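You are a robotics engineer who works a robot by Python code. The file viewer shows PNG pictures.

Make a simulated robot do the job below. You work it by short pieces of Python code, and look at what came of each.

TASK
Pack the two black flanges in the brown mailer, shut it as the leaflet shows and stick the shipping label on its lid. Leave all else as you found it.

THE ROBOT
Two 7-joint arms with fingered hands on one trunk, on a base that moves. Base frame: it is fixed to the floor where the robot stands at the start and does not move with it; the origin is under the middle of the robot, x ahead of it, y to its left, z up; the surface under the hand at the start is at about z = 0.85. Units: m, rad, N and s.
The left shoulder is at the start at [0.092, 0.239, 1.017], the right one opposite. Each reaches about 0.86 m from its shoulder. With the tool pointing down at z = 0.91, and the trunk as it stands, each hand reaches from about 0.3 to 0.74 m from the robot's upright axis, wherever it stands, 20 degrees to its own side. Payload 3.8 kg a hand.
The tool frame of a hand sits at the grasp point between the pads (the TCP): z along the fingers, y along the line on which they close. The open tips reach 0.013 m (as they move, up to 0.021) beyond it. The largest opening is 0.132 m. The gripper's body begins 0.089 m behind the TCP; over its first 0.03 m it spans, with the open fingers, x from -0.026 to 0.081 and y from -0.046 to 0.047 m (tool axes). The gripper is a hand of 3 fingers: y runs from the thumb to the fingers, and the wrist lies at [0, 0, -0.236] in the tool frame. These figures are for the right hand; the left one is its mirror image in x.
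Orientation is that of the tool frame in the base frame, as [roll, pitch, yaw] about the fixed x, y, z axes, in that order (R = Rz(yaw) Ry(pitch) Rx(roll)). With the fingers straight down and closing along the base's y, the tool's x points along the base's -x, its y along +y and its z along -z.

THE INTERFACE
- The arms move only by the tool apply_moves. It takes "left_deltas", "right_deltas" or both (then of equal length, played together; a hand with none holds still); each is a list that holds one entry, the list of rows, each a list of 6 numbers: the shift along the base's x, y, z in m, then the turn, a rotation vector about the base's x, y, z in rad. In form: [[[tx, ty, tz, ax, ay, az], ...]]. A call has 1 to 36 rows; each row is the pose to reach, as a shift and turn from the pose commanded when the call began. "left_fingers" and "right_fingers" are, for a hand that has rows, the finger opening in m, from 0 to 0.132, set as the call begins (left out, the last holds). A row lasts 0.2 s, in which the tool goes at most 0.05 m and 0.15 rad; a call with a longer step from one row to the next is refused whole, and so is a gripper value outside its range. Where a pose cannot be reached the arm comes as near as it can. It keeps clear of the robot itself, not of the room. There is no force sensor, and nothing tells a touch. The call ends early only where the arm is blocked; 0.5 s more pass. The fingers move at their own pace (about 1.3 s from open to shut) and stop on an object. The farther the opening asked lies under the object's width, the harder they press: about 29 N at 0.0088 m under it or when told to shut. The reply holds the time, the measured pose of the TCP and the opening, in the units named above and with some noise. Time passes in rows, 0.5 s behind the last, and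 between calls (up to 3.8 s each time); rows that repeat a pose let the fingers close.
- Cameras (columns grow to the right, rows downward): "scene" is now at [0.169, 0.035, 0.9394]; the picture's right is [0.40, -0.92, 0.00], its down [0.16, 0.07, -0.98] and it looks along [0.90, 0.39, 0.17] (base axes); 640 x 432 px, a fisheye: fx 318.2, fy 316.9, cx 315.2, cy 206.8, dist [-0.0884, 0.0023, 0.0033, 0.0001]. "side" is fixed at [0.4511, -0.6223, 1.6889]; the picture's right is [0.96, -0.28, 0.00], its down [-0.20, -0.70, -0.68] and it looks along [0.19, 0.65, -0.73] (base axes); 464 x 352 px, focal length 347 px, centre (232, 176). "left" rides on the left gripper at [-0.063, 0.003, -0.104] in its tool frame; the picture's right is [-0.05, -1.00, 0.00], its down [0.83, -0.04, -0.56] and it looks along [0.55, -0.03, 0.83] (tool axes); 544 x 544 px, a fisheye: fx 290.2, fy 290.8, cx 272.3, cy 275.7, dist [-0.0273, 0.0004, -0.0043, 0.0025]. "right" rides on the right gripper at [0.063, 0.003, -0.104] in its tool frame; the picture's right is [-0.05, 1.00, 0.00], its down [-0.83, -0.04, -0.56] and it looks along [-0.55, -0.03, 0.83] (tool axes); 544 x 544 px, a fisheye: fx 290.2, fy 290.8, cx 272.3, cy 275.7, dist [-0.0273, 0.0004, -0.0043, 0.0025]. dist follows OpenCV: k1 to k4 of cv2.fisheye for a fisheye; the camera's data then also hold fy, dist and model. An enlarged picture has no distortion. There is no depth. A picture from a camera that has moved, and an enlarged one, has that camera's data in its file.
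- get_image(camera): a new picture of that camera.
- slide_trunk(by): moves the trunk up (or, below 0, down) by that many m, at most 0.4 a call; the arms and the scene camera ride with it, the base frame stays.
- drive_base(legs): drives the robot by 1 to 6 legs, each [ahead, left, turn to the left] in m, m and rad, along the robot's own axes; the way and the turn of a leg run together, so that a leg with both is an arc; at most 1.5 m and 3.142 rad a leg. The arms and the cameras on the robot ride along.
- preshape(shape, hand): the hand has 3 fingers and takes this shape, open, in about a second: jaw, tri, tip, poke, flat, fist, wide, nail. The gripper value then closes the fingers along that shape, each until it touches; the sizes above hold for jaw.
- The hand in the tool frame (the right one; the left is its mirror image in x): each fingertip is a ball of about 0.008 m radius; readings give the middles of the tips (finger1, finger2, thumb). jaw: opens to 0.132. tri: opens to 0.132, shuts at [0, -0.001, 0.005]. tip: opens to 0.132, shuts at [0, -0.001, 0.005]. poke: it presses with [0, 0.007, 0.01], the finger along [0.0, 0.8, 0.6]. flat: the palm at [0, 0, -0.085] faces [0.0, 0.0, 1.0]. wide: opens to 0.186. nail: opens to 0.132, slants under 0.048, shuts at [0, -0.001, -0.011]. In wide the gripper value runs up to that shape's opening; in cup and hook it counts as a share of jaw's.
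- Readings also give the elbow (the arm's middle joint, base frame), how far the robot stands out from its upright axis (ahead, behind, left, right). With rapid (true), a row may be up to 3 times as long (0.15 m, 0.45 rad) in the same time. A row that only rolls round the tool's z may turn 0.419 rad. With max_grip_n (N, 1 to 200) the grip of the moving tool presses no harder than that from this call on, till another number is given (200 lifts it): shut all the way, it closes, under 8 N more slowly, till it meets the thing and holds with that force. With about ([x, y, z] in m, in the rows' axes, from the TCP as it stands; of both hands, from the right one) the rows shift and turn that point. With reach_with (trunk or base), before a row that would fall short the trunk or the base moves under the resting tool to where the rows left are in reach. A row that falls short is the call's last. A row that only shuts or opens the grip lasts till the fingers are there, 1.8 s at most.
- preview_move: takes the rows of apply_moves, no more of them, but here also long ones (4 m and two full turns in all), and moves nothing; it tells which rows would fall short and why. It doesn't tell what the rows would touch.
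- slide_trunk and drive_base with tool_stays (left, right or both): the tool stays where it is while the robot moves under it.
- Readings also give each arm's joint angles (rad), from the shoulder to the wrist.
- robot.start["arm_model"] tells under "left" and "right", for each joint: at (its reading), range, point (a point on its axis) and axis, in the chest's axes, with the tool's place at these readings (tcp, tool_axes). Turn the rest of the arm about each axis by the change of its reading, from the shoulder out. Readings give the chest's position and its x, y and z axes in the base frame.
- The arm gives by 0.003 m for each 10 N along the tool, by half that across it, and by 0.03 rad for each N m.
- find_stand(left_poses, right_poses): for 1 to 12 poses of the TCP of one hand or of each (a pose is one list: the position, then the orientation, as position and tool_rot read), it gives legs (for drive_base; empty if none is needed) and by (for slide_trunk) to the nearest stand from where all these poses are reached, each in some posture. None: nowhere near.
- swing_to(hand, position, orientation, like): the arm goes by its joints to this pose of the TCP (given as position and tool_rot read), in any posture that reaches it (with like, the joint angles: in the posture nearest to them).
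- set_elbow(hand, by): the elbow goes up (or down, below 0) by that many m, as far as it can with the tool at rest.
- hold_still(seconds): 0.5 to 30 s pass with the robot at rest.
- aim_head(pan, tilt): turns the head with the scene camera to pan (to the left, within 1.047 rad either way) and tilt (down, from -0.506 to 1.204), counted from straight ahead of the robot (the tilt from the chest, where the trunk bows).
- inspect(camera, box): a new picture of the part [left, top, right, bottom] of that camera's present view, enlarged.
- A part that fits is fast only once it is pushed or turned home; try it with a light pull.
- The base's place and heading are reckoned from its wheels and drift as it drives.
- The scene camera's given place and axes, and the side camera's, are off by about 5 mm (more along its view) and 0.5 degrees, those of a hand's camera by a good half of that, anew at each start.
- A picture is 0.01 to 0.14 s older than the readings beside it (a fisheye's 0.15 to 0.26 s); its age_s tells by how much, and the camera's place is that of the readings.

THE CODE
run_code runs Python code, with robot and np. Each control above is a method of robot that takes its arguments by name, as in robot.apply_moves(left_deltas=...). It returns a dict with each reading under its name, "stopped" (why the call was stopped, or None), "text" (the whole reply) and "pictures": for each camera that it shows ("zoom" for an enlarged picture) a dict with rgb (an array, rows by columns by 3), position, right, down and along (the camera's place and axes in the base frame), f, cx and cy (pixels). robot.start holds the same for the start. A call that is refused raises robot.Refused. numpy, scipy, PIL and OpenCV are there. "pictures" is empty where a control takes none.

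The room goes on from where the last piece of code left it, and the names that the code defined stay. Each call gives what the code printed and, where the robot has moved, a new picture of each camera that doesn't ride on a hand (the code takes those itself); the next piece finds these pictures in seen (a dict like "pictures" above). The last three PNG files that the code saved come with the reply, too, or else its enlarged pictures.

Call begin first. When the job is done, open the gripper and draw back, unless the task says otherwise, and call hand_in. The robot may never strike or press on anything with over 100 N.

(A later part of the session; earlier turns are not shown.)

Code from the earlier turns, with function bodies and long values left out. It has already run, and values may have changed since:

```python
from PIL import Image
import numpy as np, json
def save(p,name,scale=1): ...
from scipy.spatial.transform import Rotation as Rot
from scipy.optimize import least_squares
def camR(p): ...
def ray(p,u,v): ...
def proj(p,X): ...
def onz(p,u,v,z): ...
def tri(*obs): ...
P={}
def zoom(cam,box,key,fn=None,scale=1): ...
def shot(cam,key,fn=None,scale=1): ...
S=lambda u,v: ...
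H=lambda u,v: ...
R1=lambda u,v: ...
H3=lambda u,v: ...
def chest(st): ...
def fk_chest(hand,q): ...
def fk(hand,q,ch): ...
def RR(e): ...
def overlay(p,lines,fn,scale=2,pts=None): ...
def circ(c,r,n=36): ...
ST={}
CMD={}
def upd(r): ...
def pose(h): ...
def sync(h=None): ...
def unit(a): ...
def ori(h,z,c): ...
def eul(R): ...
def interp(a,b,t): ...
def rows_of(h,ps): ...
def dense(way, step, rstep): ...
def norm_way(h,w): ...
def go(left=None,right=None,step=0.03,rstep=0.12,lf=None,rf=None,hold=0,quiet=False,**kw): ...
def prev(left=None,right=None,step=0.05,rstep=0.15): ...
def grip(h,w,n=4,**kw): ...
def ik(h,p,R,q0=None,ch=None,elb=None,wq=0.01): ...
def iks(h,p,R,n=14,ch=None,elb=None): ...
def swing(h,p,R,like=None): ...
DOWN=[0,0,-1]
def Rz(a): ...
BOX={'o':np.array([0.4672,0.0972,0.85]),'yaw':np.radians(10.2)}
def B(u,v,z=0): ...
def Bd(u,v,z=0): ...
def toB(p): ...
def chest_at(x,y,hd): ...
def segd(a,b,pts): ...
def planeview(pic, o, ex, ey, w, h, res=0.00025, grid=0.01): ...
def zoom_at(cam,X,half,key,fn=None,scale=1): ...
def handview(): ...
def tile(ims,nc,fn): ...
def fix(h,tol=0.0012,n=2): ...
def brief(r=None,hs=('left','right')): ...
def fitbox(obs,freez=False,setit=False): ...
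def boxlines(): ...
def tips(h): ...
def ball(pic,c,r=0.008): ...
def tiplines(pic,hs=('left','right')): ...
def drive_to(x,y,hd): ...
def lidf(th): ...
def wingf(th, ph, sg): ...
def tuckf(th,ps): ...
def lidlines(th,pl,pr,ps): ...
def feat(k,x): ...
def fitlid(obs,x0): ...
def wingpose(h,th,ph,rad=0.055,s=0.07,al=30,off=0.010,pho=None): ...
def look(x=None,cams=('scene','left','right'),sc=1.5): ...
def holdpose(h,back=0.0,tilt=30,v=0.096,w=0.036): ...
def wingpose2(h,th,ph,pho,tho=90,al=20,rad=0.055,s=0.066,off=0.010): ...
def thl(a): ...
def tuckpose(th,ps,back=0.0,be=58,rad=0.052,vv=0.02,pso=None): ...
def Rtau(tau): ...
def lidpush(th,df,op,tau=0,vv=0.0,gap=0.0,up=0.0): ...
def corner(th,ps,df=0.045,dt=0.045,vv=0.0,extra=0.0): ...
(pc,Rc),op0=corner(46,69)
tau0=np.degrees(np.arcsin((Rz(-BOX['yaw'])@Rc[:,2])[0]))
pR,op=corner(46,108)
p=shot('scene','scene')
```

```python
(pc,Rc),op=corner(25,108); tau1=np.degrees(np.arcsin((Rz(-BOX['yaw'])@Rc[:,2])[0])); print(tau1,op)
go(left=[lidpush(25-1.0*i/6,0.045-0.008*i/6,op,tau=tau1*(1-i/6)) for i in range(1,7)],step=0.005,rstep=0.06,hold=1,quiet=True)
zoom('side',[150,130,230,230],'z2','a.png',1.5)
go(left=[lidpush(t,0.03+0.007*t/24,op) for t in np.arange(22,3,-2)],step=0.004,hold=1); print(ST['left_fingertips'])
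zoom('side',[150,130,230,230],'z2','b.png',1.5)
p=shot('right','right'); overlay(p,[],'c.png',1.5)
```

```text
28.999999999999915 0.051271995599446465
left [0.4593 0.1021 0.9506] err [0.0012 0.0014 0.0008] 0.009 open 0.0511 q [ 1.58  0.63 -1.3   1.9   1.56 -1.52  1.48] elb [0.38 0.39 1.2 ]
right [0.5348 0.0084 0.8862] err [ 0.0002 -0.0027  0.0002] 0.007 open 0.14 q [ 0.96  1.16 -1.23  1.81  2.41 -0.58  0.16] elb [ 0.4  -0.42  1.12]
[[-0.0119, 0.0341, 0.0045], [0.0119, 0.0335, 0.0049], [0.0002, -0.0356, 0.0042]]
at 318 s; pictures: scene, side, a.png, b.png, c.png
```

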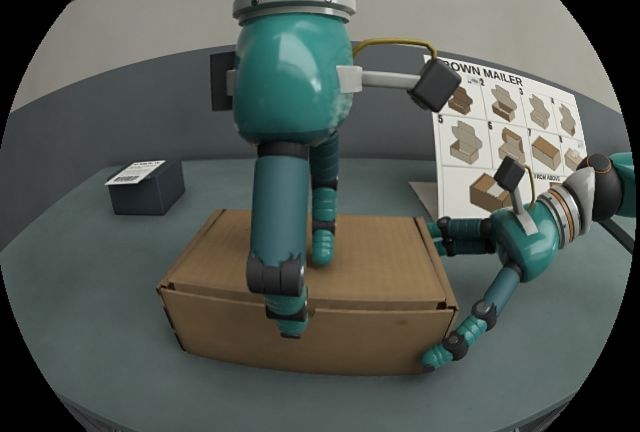

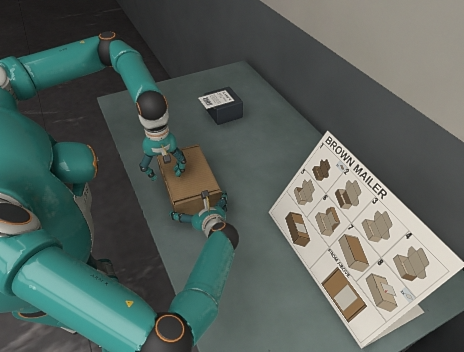

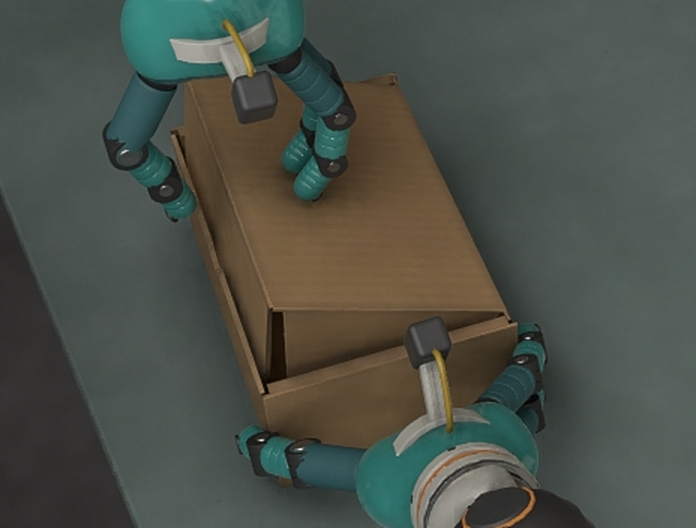

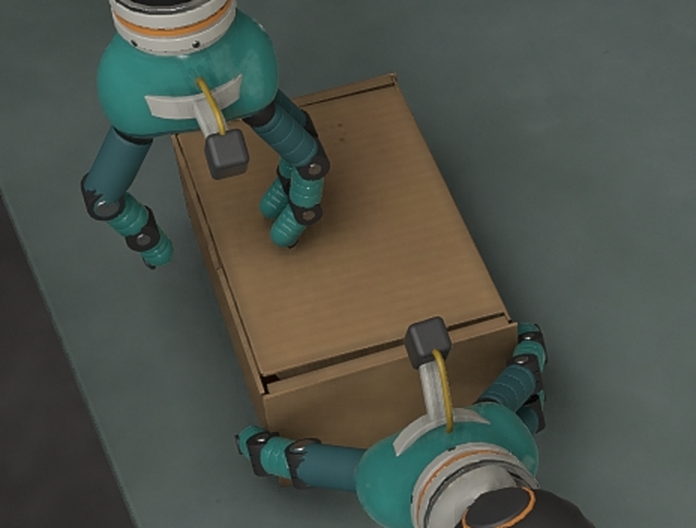

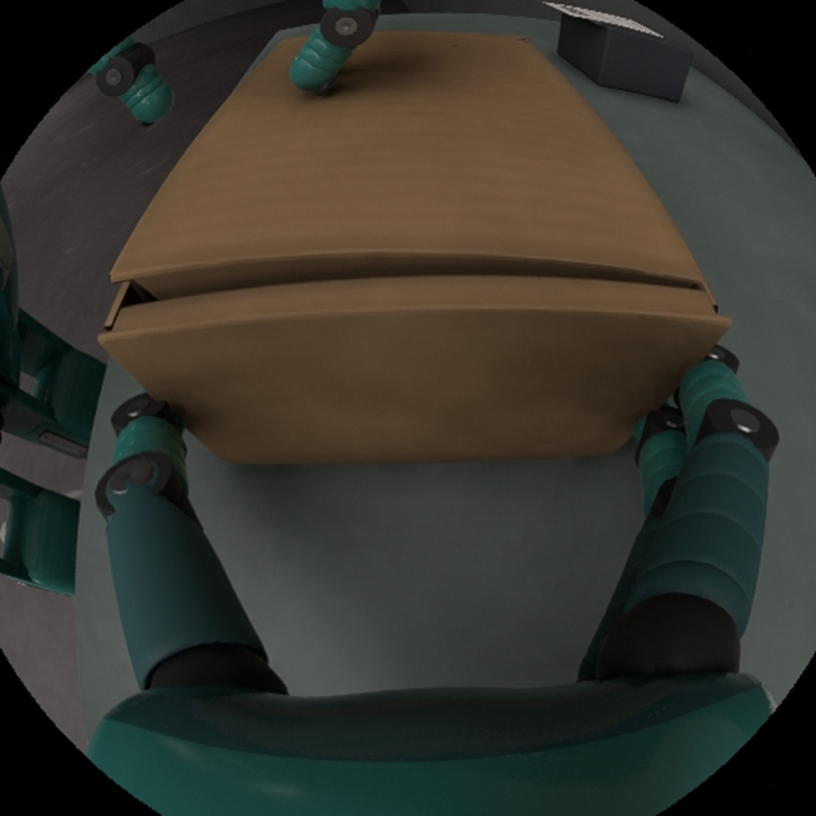

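```python
ims=[]
for t in (2.5,1.2,0,-1,-2):
    go(left=[lidpush(t,0.03,op)],step=0.004,hold=1,quiet=True)
    p,R=pose('left'); err=(p-CMD['left'][0]); print(t,toB(p),err,ST['left_fingertips'][:2])
    pic=shot('right','right'); ims.append(Image.fromarray(np.asarray(pic['rgb']).astype(np.uint8)[130:260,40:510]).resize((940,260),Image.LANCZOS))
    if err[2]>0.0035: break
tile(ims,1,'a.png')
zoom('scene',[140,180,480,400],'z2','b.png',1.5)
```

```text
2.5 [0.0055 0.0003 0.0958] [ 0.0026  0.0005 -0.0013] [[-0.0119, 0.0341, 0.0045], [0.0119, 0.0335, 0.0049]]
1.2 [0.0036 0.0011 0.0934] [ 0.001   0.0011 -0.0013] [[-0.0119, 0.0341, 0.0045], [0.0119, 0.0335, 0.0049]]
0 [0.004  0.0005 0.0939] [0.0016 0.0007 0.0014] [[-0.0119, 0.0341, 0.0045], [0.0122, 0.0332, 0.0058]]
-1 [0.0062 0.0006 0.0928] [0.0039 0.001  0.0022] [[-0.0128, 0.033, 0.0052], [0.0119, 0.0334, 0.0044]]
-2 [0.0047 0.0017 0.0932] [0.0024 0.0019 0.0044] [[-0.0128, 0.033, 0.0052], [0.012, 0.0316, 0.0051]]
at 322 s; pictures: scene, side, a.png, b.png
```

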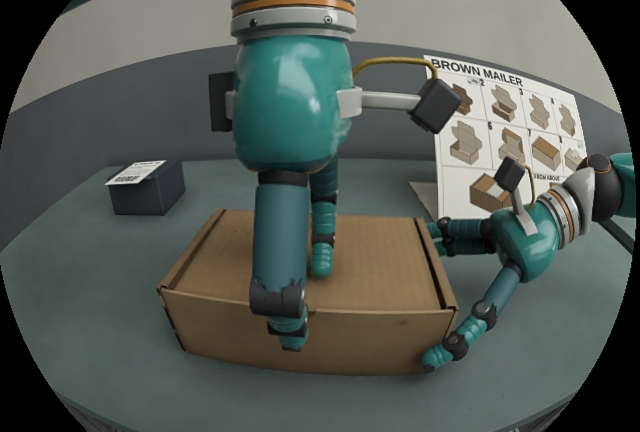

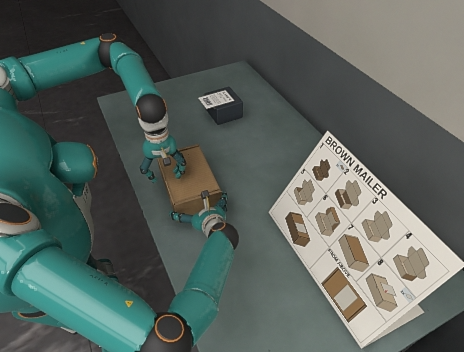

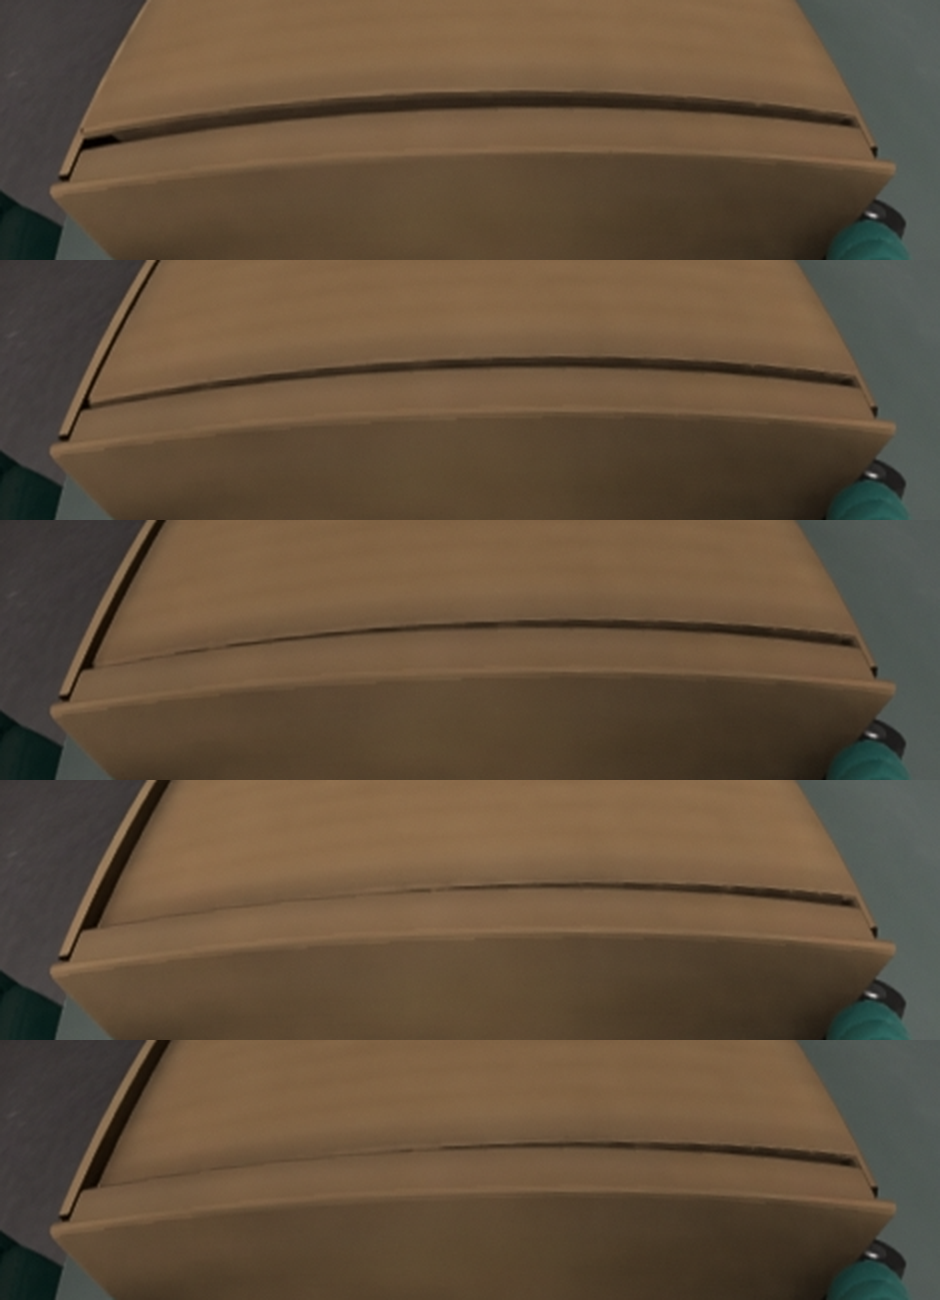

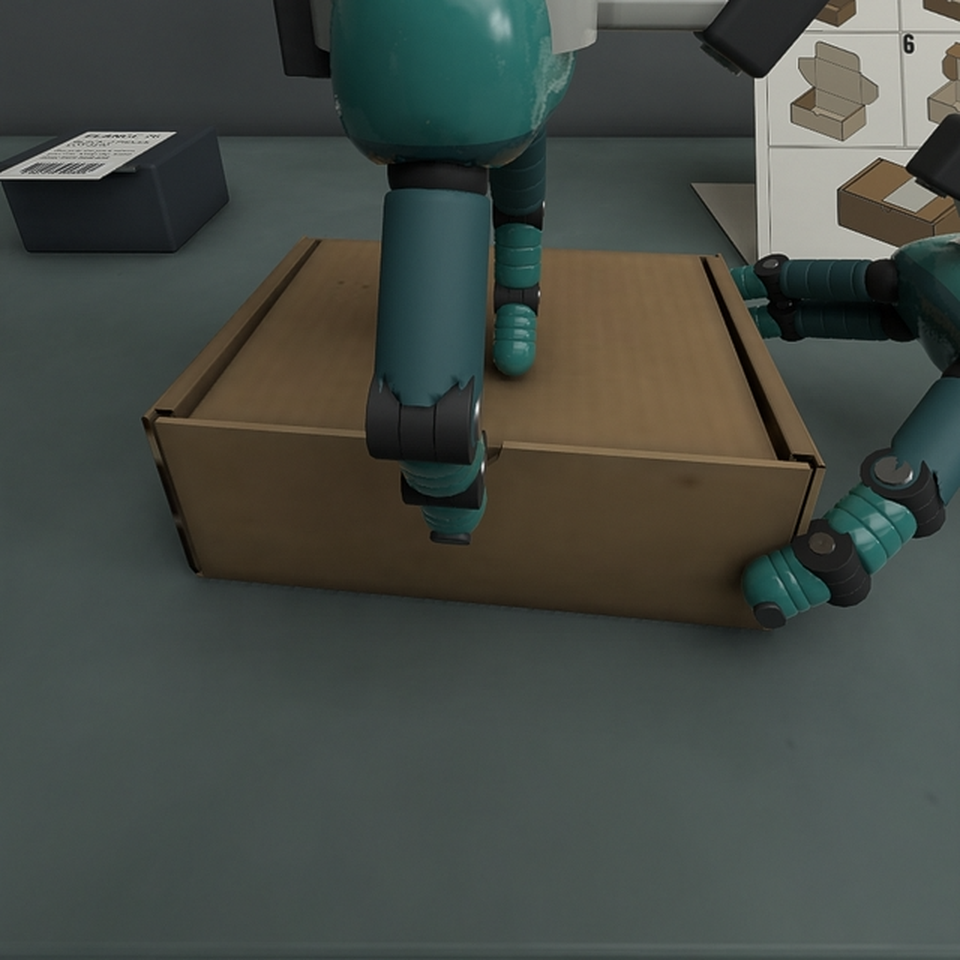

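```python
p,R=CMD['left']
go(left=[(p+[0,0,0.02],R)],step=0.002,quiet=True)
go(left=[(p+[0,0,0.08]+Bd(0.04,0.1),R)],step=0.02,hold=5,quiet=True)
ims=[]
def strip():
    pic=shot('right','right'); return Image.fromarray(np.asarray(pic['rgb']).astype(np.uint8)[130:260,40:510]).resize((940,260),Image.LANCZOS)
ims.append(strip()); upd(robot.hold_still(seconds=10)); ims.append(strip())
tile(ims,1,'a.png')
zoom('scene',[140,180,480,400],'z2','b.png',1.5)
```

```text
at 338 s; pictures: scene, side, a.png, b.png
```

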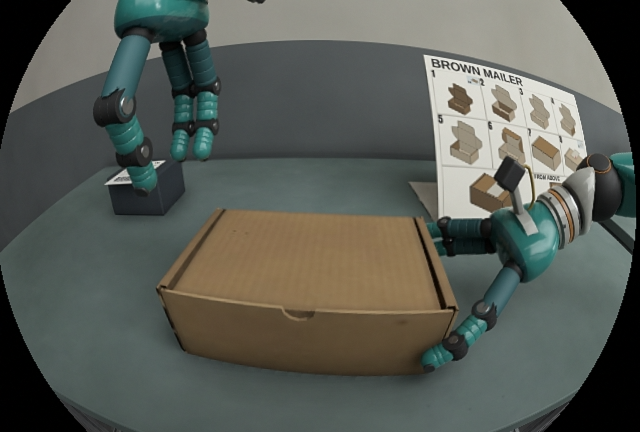

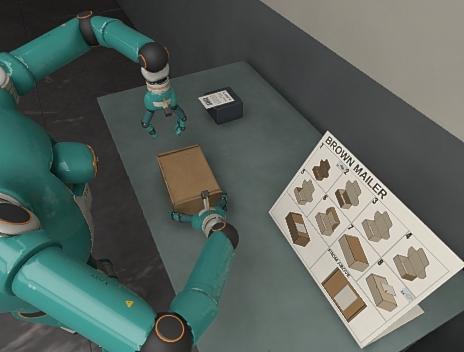

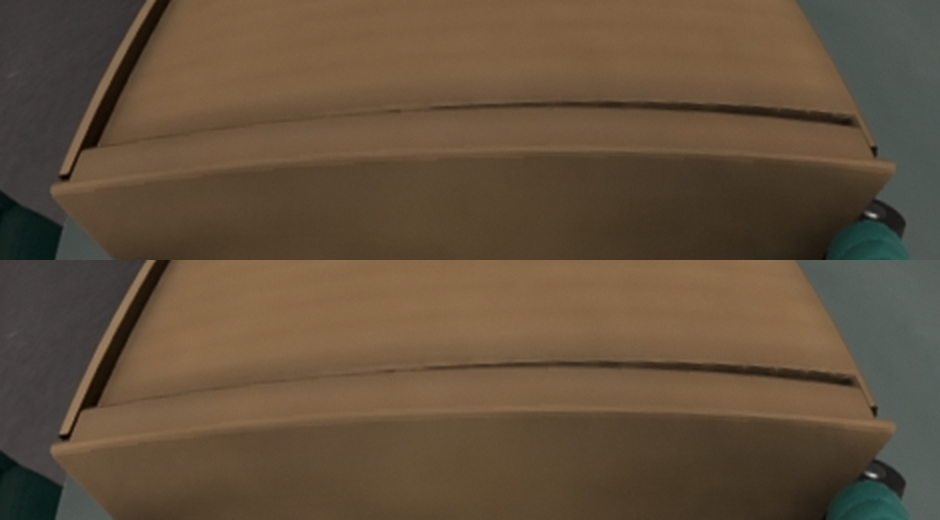

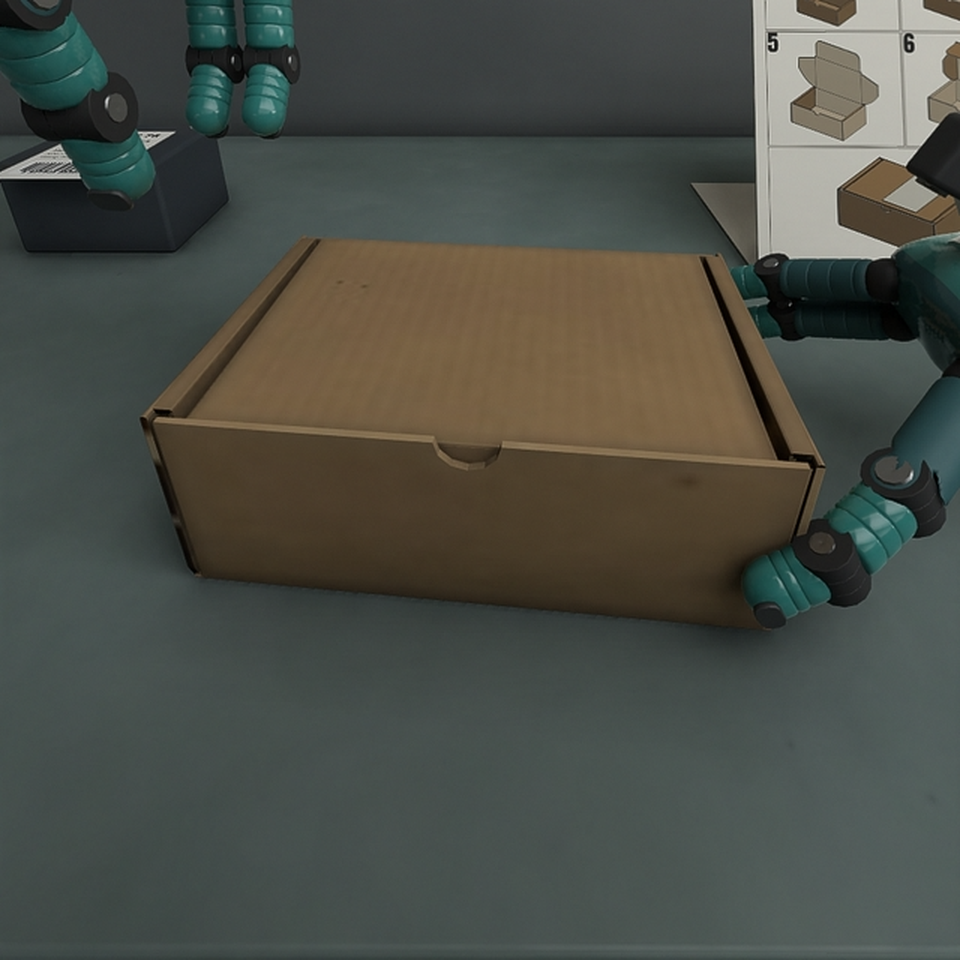

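```python
grip('right',0.184,n=5,quiet=True); sync()
go(right=[holdpose('right',0.05),holdpose('right',0.14)],step=0.015,quiet=True)
upd(robot.preshape(shape='jaw',hand='right')); sync()
go(right=[(B(0.0,-0.28,0.22),ori('right',Bd(0.1,0.4,-0.9),Bd(-1,0.5,0)))],quiet=True)
LY=np.radians(10.2)
def Ld(a,b,c=0): return Rz(LY)@np.array([a,b,c])
L0=np.array([0.651,0.461,0.918])
go(left=[([0.55,0.38,1.05],ori('left',DOWN,Ld(-1,-1))),(L0+Ld(0.0,0,0.07),ori('left',DOWN,Ld(-1,0)))],lf=0.12,hold=3,quiet=True)
shot('left','la','a.png',2)
go(left=[(L0+Ld(-0.05,-0.03,0.03),ori('left',Ld(0.5,0.2,-0.85),Ld(-1,-0.8)))],hold=3)
shot('left','lb','b.png',2)
zoom('side',[185,80,250,130],'ls','c.png',2)
```

```text
left [0.6101 0.4233 0.9503] err [0.003  0.0007 0.0023] 0.011 open 0.1204 q [ 1.3   1.15 -1.22  1.8   0.96 -1.31  0.18] elb [0.26 0.53 1.19]
right [ 0.4793 -0.1769  1.0704] err [-0.0001  0.0016  0.0004] 0.016 open 0.1317 q [ 1.05  1.88 -0.75  2.28  2.12 -1.12 -0.31] elb [ 0.26 -0.5   1.29]
at 353 s; pictures: scene, side, a.png, b.png, c.png
```

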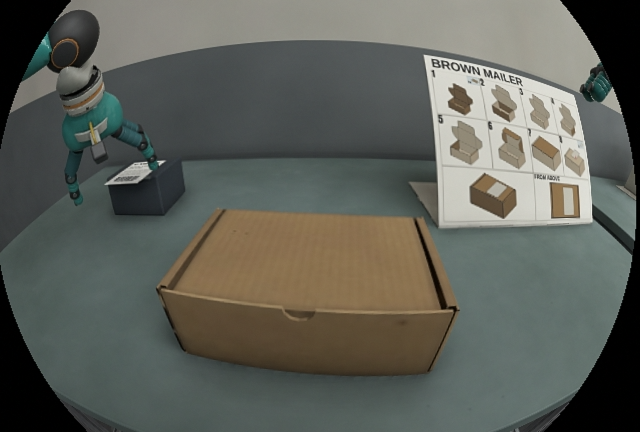

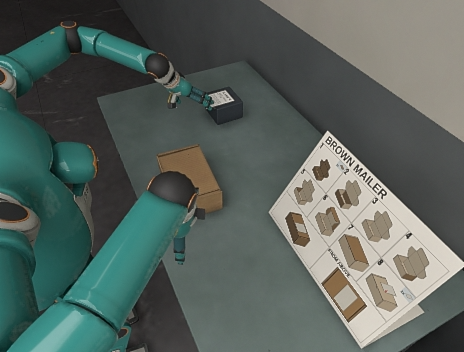

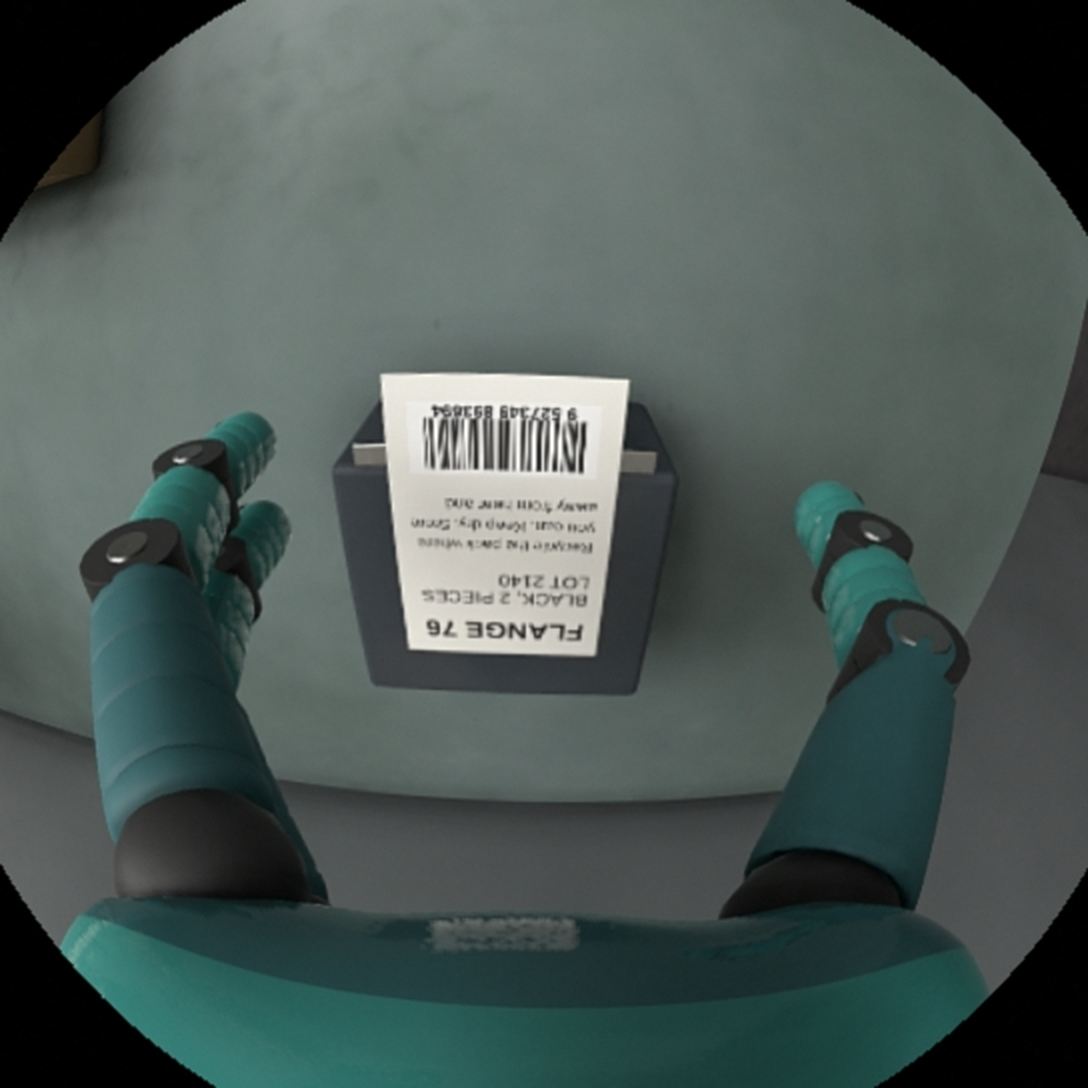

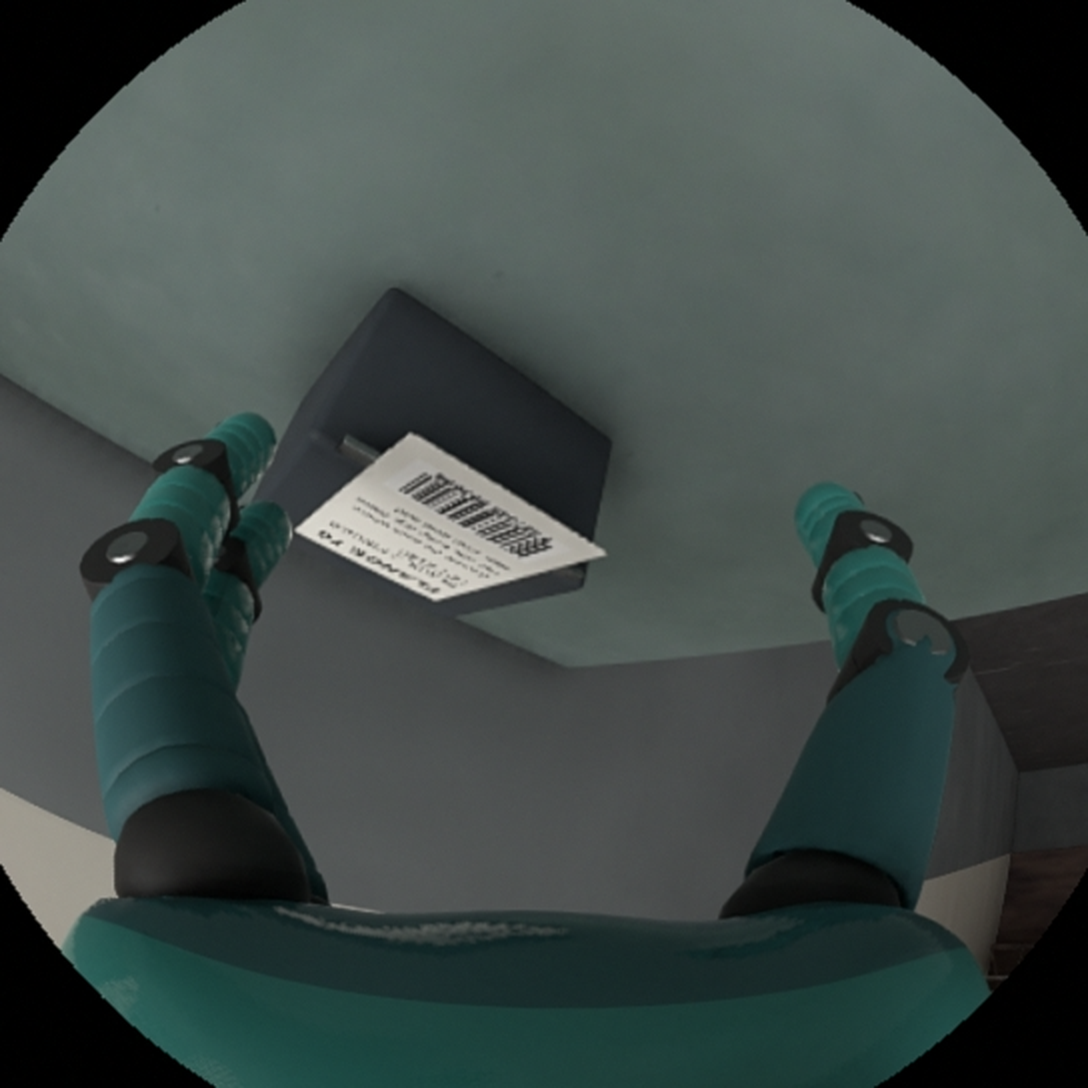

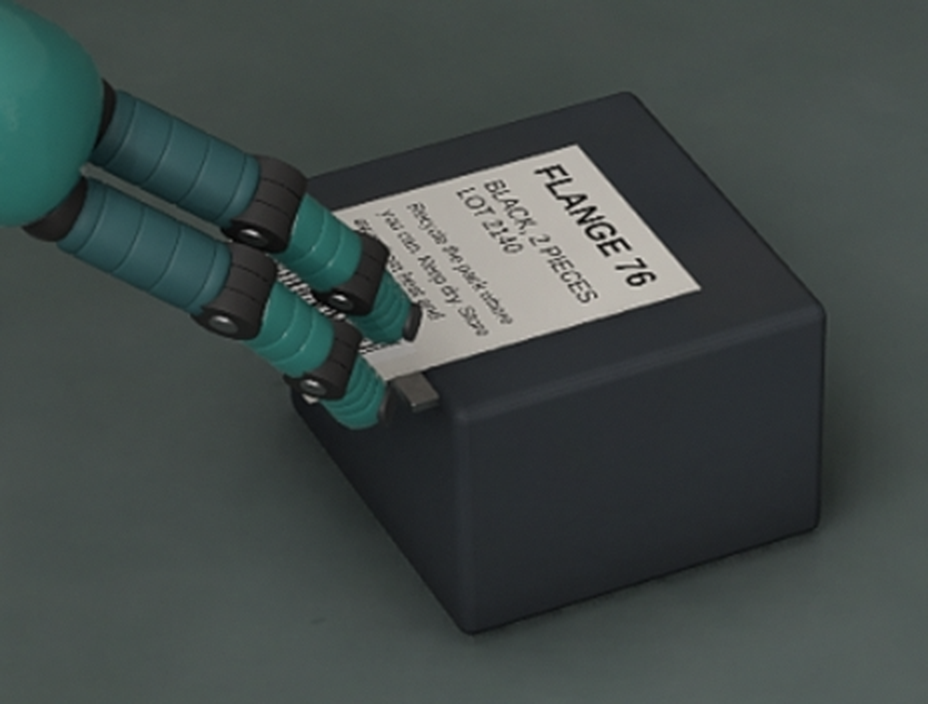

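```python
la,lb=P['la'],P['lb']
ca=[(381,373),(630,380),(596,656),(409,649)]; cb=[(412,432),(608,555),(435,601),(295,530)]
C=[]
for a,b in zip(ca,cb):
    X,e=tri((la,a[0]/2,a[1]/2),(lb,b[0]/2,b[1]/2)); C.append(X); print(X,e,onz(la,a[0]/2,a[1]/2,0.918))
C=np.array(C); print('w',np.linalg.norm(C[0]-C[1]),np.linalg.norm(C[2]-C[3]),'l',np.linalg.norm(C[0]-C[3]),np.linalg.norm(C[1]-C[2]))
d=(C[2]+C[3]-C[0]-C[1])/2; print(np.degrees(np.arctan2(d[1],d[0])))
zz=C[:,2].mean()
Cz=np.array([onz(la,a[0]/2,a[1]/2,zz) for a in ca]); near=(Cz[0]+Cz[1])/2; d=(Cz[2]+Cz[3]-Cz[0]-Cz[1])/2; print(near,np.degrees(np.arctan2(d[1],d[0])),np.linalg.norm(d))
for uv in [(353,443),(656,452),(334,466)]: print(Rz(-LY)@(onz(la,uv[0]/2,uv[1]/2,zz)-near))
def Rlab(yaw,pitch):
    t=np.radians(pitch); z=Rz(yaw)@np.array([np.cos(t),0,-np.sin(t)]); y=Rz(yaw)@np.array([np.sin(t),0,np.cos(t)]); return np.stack([np.cross(y,z),y,z],1)
for q,e in iks('left',near+Ld(0.005,0),Rlab(LY,8)): print(q.round(2),e)
prev(left=[(near+Ld(-0.08,0,0.05),Rlab(LY,35)),(near+Ld(-0.05,0,0.007),Rlab(LY,8)),(near+Ld(0.007,0),None)])
```

```text
[0.6493 0.4086 0.9232] [0.0016 0.0016] [0.65   0.4087 0.918 ]
[0.6357 0.4841 0.9233] [0.0018 0.0018] [0.6356 0.4863 0.918 ]
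[0.7498 0.506  0.9224] [0.0017 0.0017] [0.7523 0.5086 0.918 ]
[0.7633 0.43   0.9223] [0.001 0.001] [0.7667 0.4304 0.918 ]
w 0.07672367093691801 0.07718748937196054 l 0.11592326963538176 0.11622029911860679
10.775582142225124
[0.6413 0.4474 0.9228] 10.6752878048767 0.11550900342052586
[ 0.0242 -0.0496  0.    ]
[0.0236 0.0498 0.    ]
[ 0.0328 -0.0574  0.    ]
[ 0.78  1.14 -1.16  1.78  2.55  0.83 -1.15] [0.185  0.548  1.0831]
[ 0.29  0.14  0.2   1.75  0.33 -0.52 -0.2 ] [0.1406 0.3224 0.8746]
[ 0.31  0.68 -0.31  1.76 -0.3  -0.52  1.01] [0.1229 0.4641 0.9373]
[ 0.27  0.43 -0.07  1.75 -0.01 -0.47  0.45] [0.1226 0.4021 0.8975]
[ 0.54  1.02 -0.79  1.77 -0.55 -0.7   1.7 ] [0.1539 0.5322 1.0271]
[ 0.39 -0.15  0.52  1.76 -2.61  0.67  2.39] [0.1794 0.2396 0.8811]
every row is in reach
at 353 s; pictures: scene, side
```

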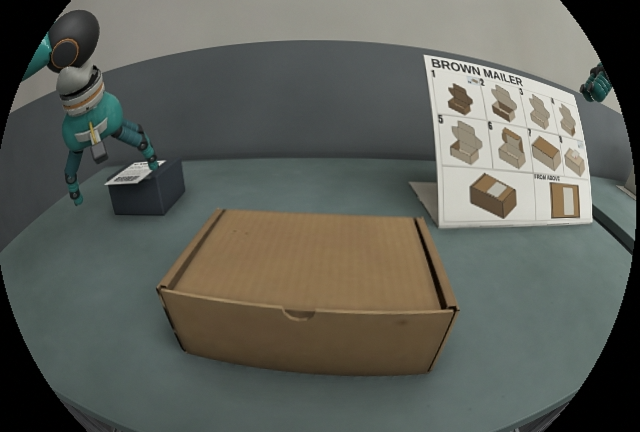

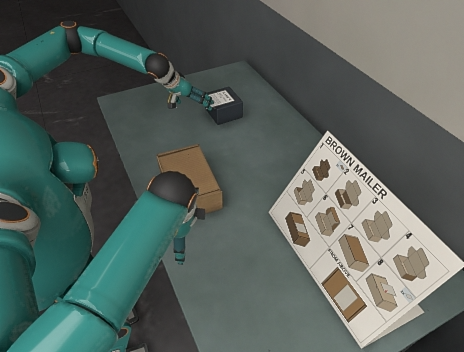

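```python
LY=np.radians(10.7); NEAR=near.copy()
sync('left')
go(left=[(NEAR+Ld(-0.09,0,0.05),Rlab(LY,35))],lf=0.028,quiet=True); brief(hs=['left'])
go(left=[(NEAR+Ld(-0.06,0,0.01),Rlab(LY,8))],step=0.015,rstep=0.07,hold=1,quiet=True); brief(hs=['left'])
go(left=[(NEAR+Ld(-0.022,0,0.0),Rlab(LY,8))],step=0.01,hold=1,quiet=True); fix('left'); brief(hs=['left'])
def labrect(near,yaw,pitch=0):
    a=Rz(yaw)@np.array([np.cos(pitch),0,-np.sin(pitch)]); b=Rz(yaw)@np.array([0,1,0])
    return [near-b*0.0385,near+b*0.0385,near+b*0.0385+a*0.1155,near-b*0.0385+a*0.1155,near-b*0.0385]
p=shot('left','lc'); overlay(p,[(labrect(NEAR,LY),'red')]+tiplines(p,['left']),'a.png',2)
p=zoom('scene',[40,110,200,250],'z'); overlay(p,[(labrect(NEAR,LY),'red')]+tiplines(p,['left']),'b.png',1.5)
```

```text
left [0.5509 0.4301 0.9714] err [-0.002  -0.0006 -0.0014] 0.01 open 0.0279 q [ 0.79  1.46 -0.91  2.24  0.42 -0.96  1.38] elb [0.13 0.58 1.17]
left [0.581  0.4373 0.9327] err [-0.0014  0.001  -0.0001] 0.01 open 0.0284 q [ 0.44  1.16 -0.83  2.02 -0.59 -0.85  1.77] elb [0.11 0.56 1.05]
left [0.6194 0.4429 0.9239] err [-0.0003 -0.0004  0.0011] 0.013 open 0.0284 q [ 0.53  1.09 -0.85  1.87 -0.59 -0.79  1.76] elb [0.14 0.54 1.04]
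at 359 s; pictures: scene, side, a.png, b.png
```

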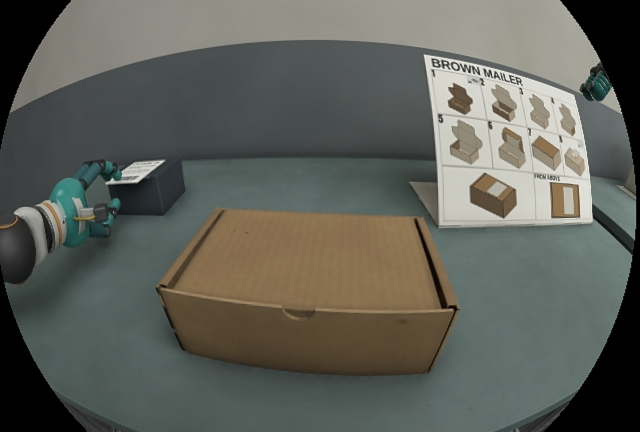

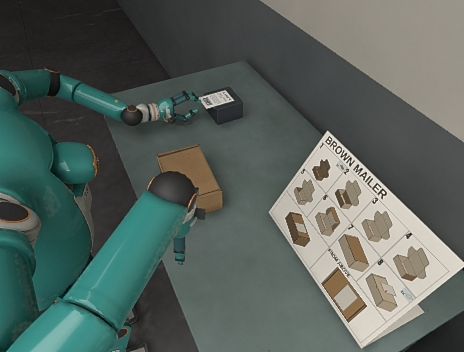

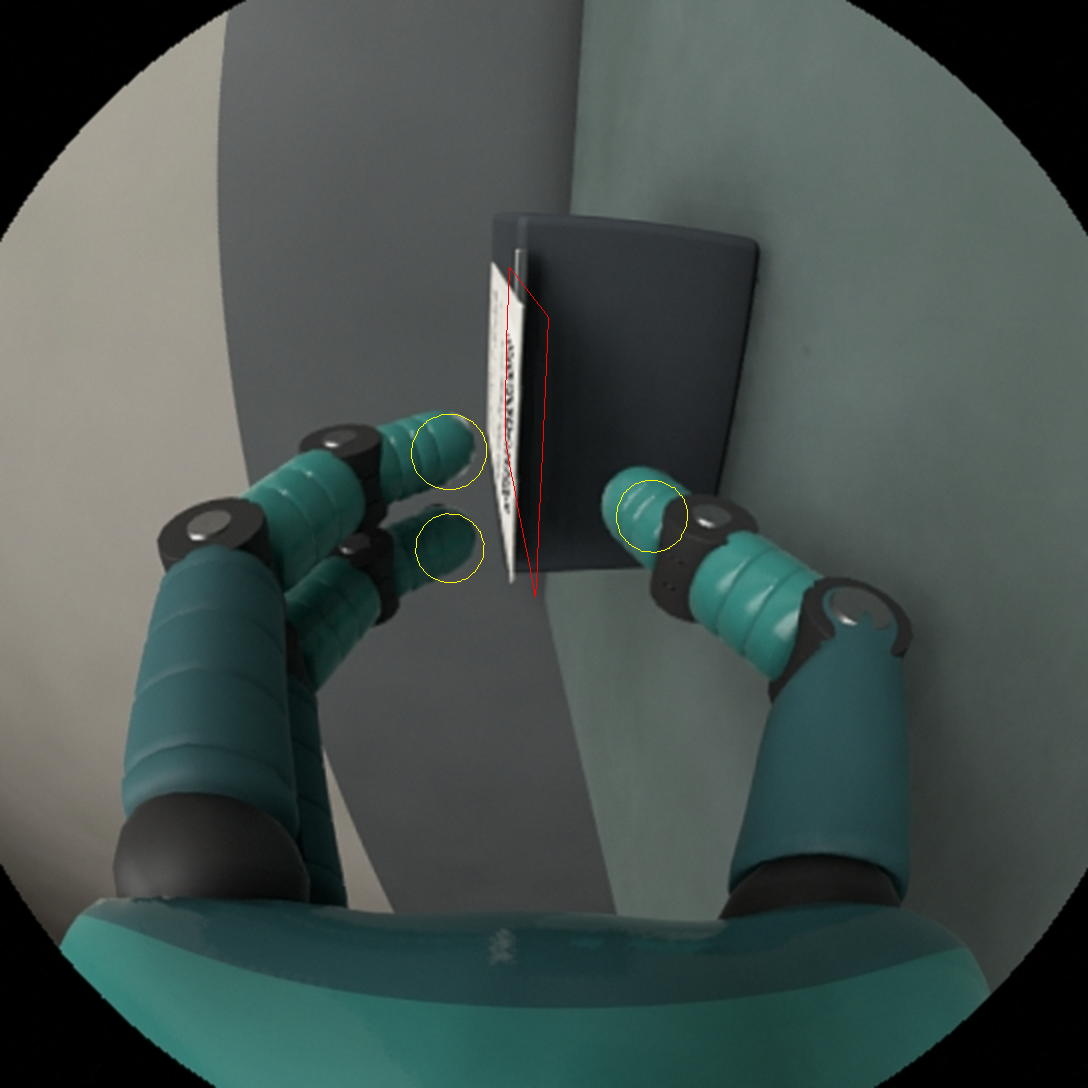

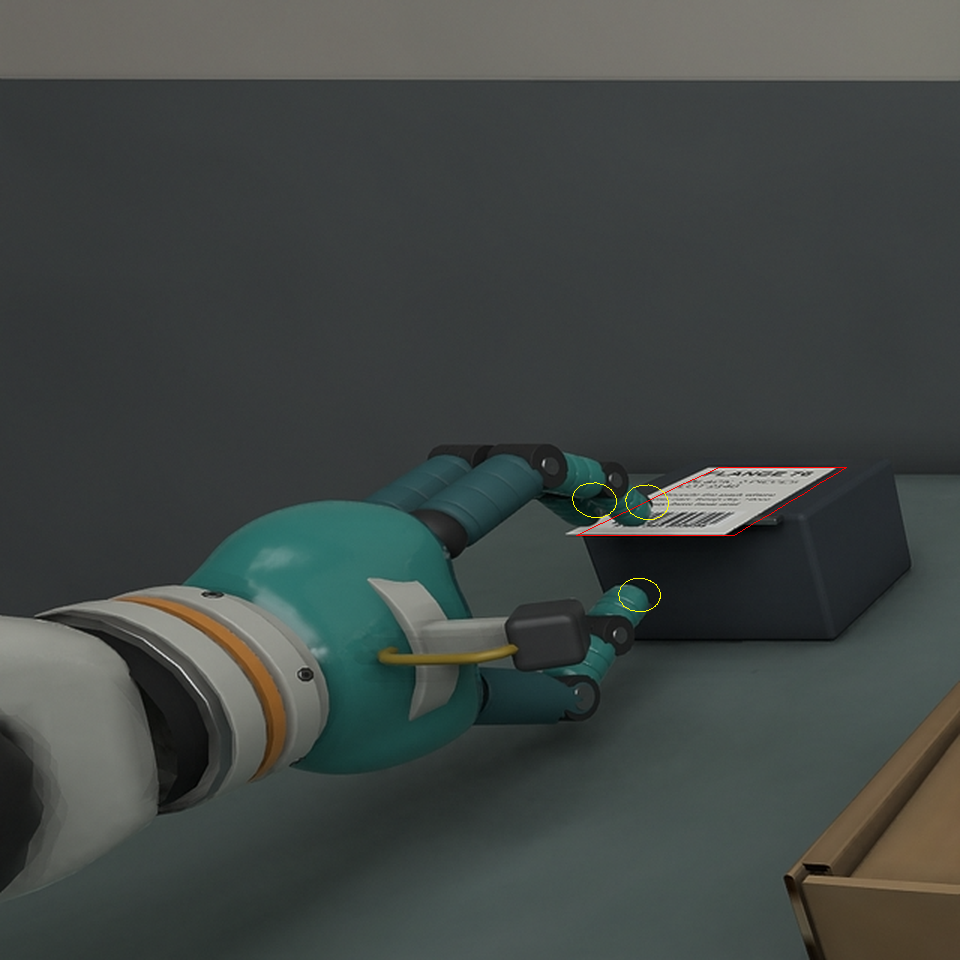

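```python
def corr(p,x):
    q=dict(p); Rc=camR(p); q['position']=np.array(p['position'])+Rc@x[:3]; Rn=Rc@Rot.from_rotvec(x[3:6]).as_matrix()
    q['right'],q['down'],q['along']=Rn[:,0],Rn[:,1],Rn[:,2]; return q
lc=P['lc']; tp=tips('left')
obs=[(la,i,ca[i]) for i in range(4)]+[(lb,i,cb[i]) for i in range(4)]+[(lc,0,(522,305)),(lc,1,(513,583)),(lc,3,(492,262))]
def f(x):
    Rr=labrect(x[6:9],x[9]); e=[]
    for p,i,uv in obs: e+=list((proj(corr(p,x),Rr[i])[0]-np.array(uv)/2)/1.5)
    pc=corr(lc,x)
    e+=[(proj(pc,tp[0])[0][0]-437/2)/1.5,(proj(pc,tp[2])[0][0]-639/2)/1.5]
    return np.array(e+list(x[:3]/0.003)+list(x[3:6]/0.006))
s=least_squares(f,np.r_[np.zeros(6),NEAR,LY]); CL=s.x[:6]; print(CL,s.x[6:9],np.degrees(s.x[9]),s.fun.round(1))
NEAR=s.x[6:9].copy(); LY=s.x[9]
p=corr(lc,CL); overlay(p,[(labrect(NEAR,LY),'red')]+tiplines(p,['left']),'a.png',2)
```

```text
[ 0.0024  0.0044  0.0005 -0.002   0.0021 -0.0007] [0.6444 0.4508 0.9258] 10.769031802417647 [-0.5 -0.1  0.2 -0.4 -0.2 -0.1 -0.1  0.2 -0.1  0.5 -0.1 -0.2  0.2 -0.2 -0.2  0.3 -0.3  0.6  0.3 -0.4  0.8  0.1 -0.1  0.5  0.8  1.5  0.2 -0.3  0.4
 -0.1]
at 359 s; pictures: a.png
```

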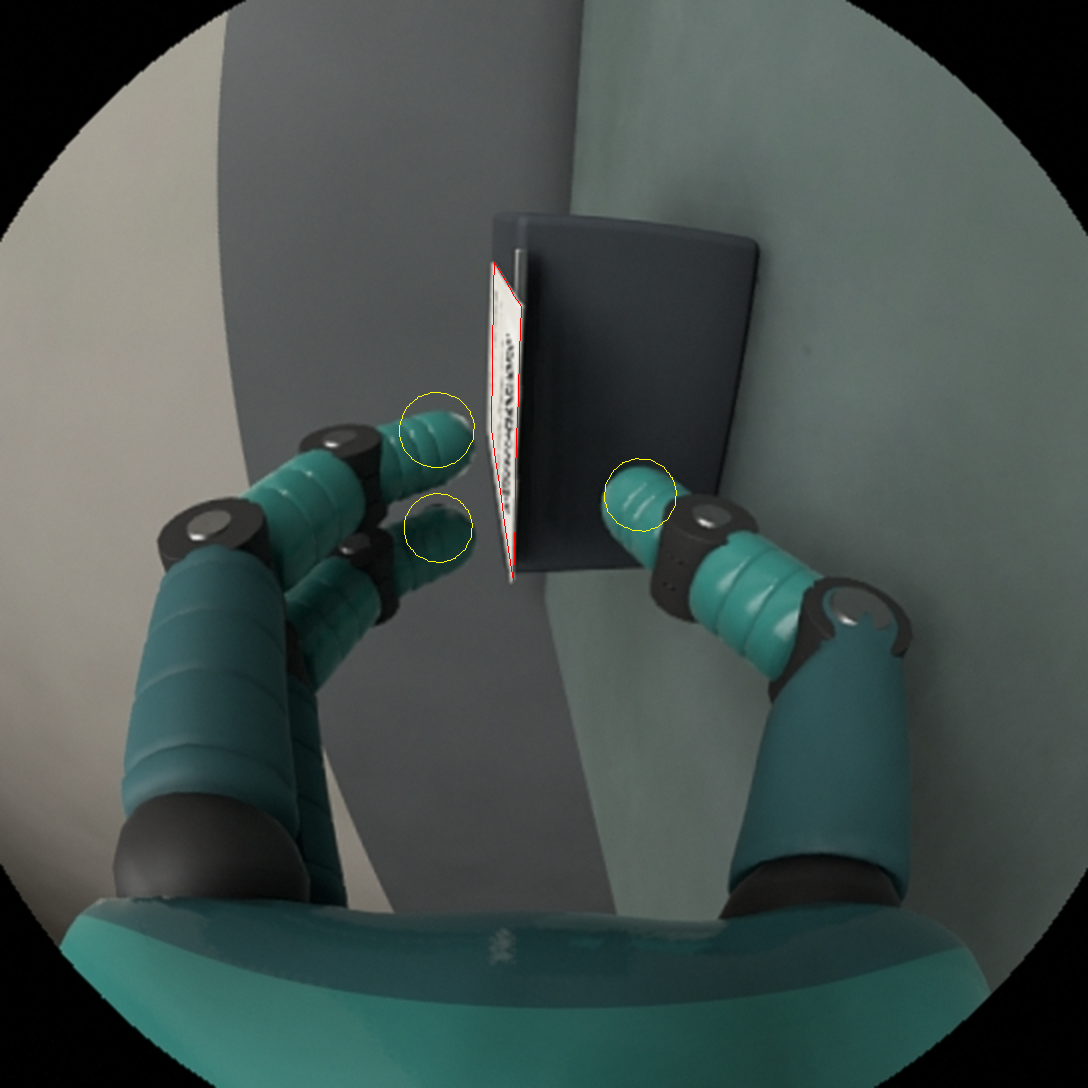

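```python
CL=np.array([0.0025,0.0030,0.0005,-0.001,0.002,0]); NEAR=np.array([0.6433,0.4495,0.9252])
Rg=Rlab(LY,7)
sync('left')
go(left=[(NEAR+Ld(-0.015,0,0.002),Rg),(NEAR+Ld(0.0065,0,0.0015),Rg)],step=0.005,hold=1,quiet=True); fix('left')
grip('left',0.012,n=4,quiet=True); brief(hs=['left']); print(ST['left_fingertips']); print([Rz(-LY)@(t-NEAR) for t in tips('left')])
p=corr(shot('left','ld'),CL); overlay(p,[(labrect(NEAR,LY),'red')],'a.png',2)
zoom('side',[180,78,245,128],'ls','b.png',2)
```

```text
left [0.6489 0.4496 0.927 ] err [-0.0008 -0.0011  0.0003] 0.005 open 0.0121 q [ 0.6   1.04 -0.86  1.77 -0.58 -0.74  1.77] elb [0.16 0.54 1.04]
[[-0.0119, 0.0139, 0.0053], [0.0117, 0.0133, 0.0058], [0.0006, -0.0158, 0.0041]]
[array([ 0.0125, -0.0128,  0.015 ]), array([0.013 , 0.0107, 0.0142]), array([ 0.0076, -0.0004, -0.0144])]
at 364 s; pictures: scene, side, a.png, b.png
```

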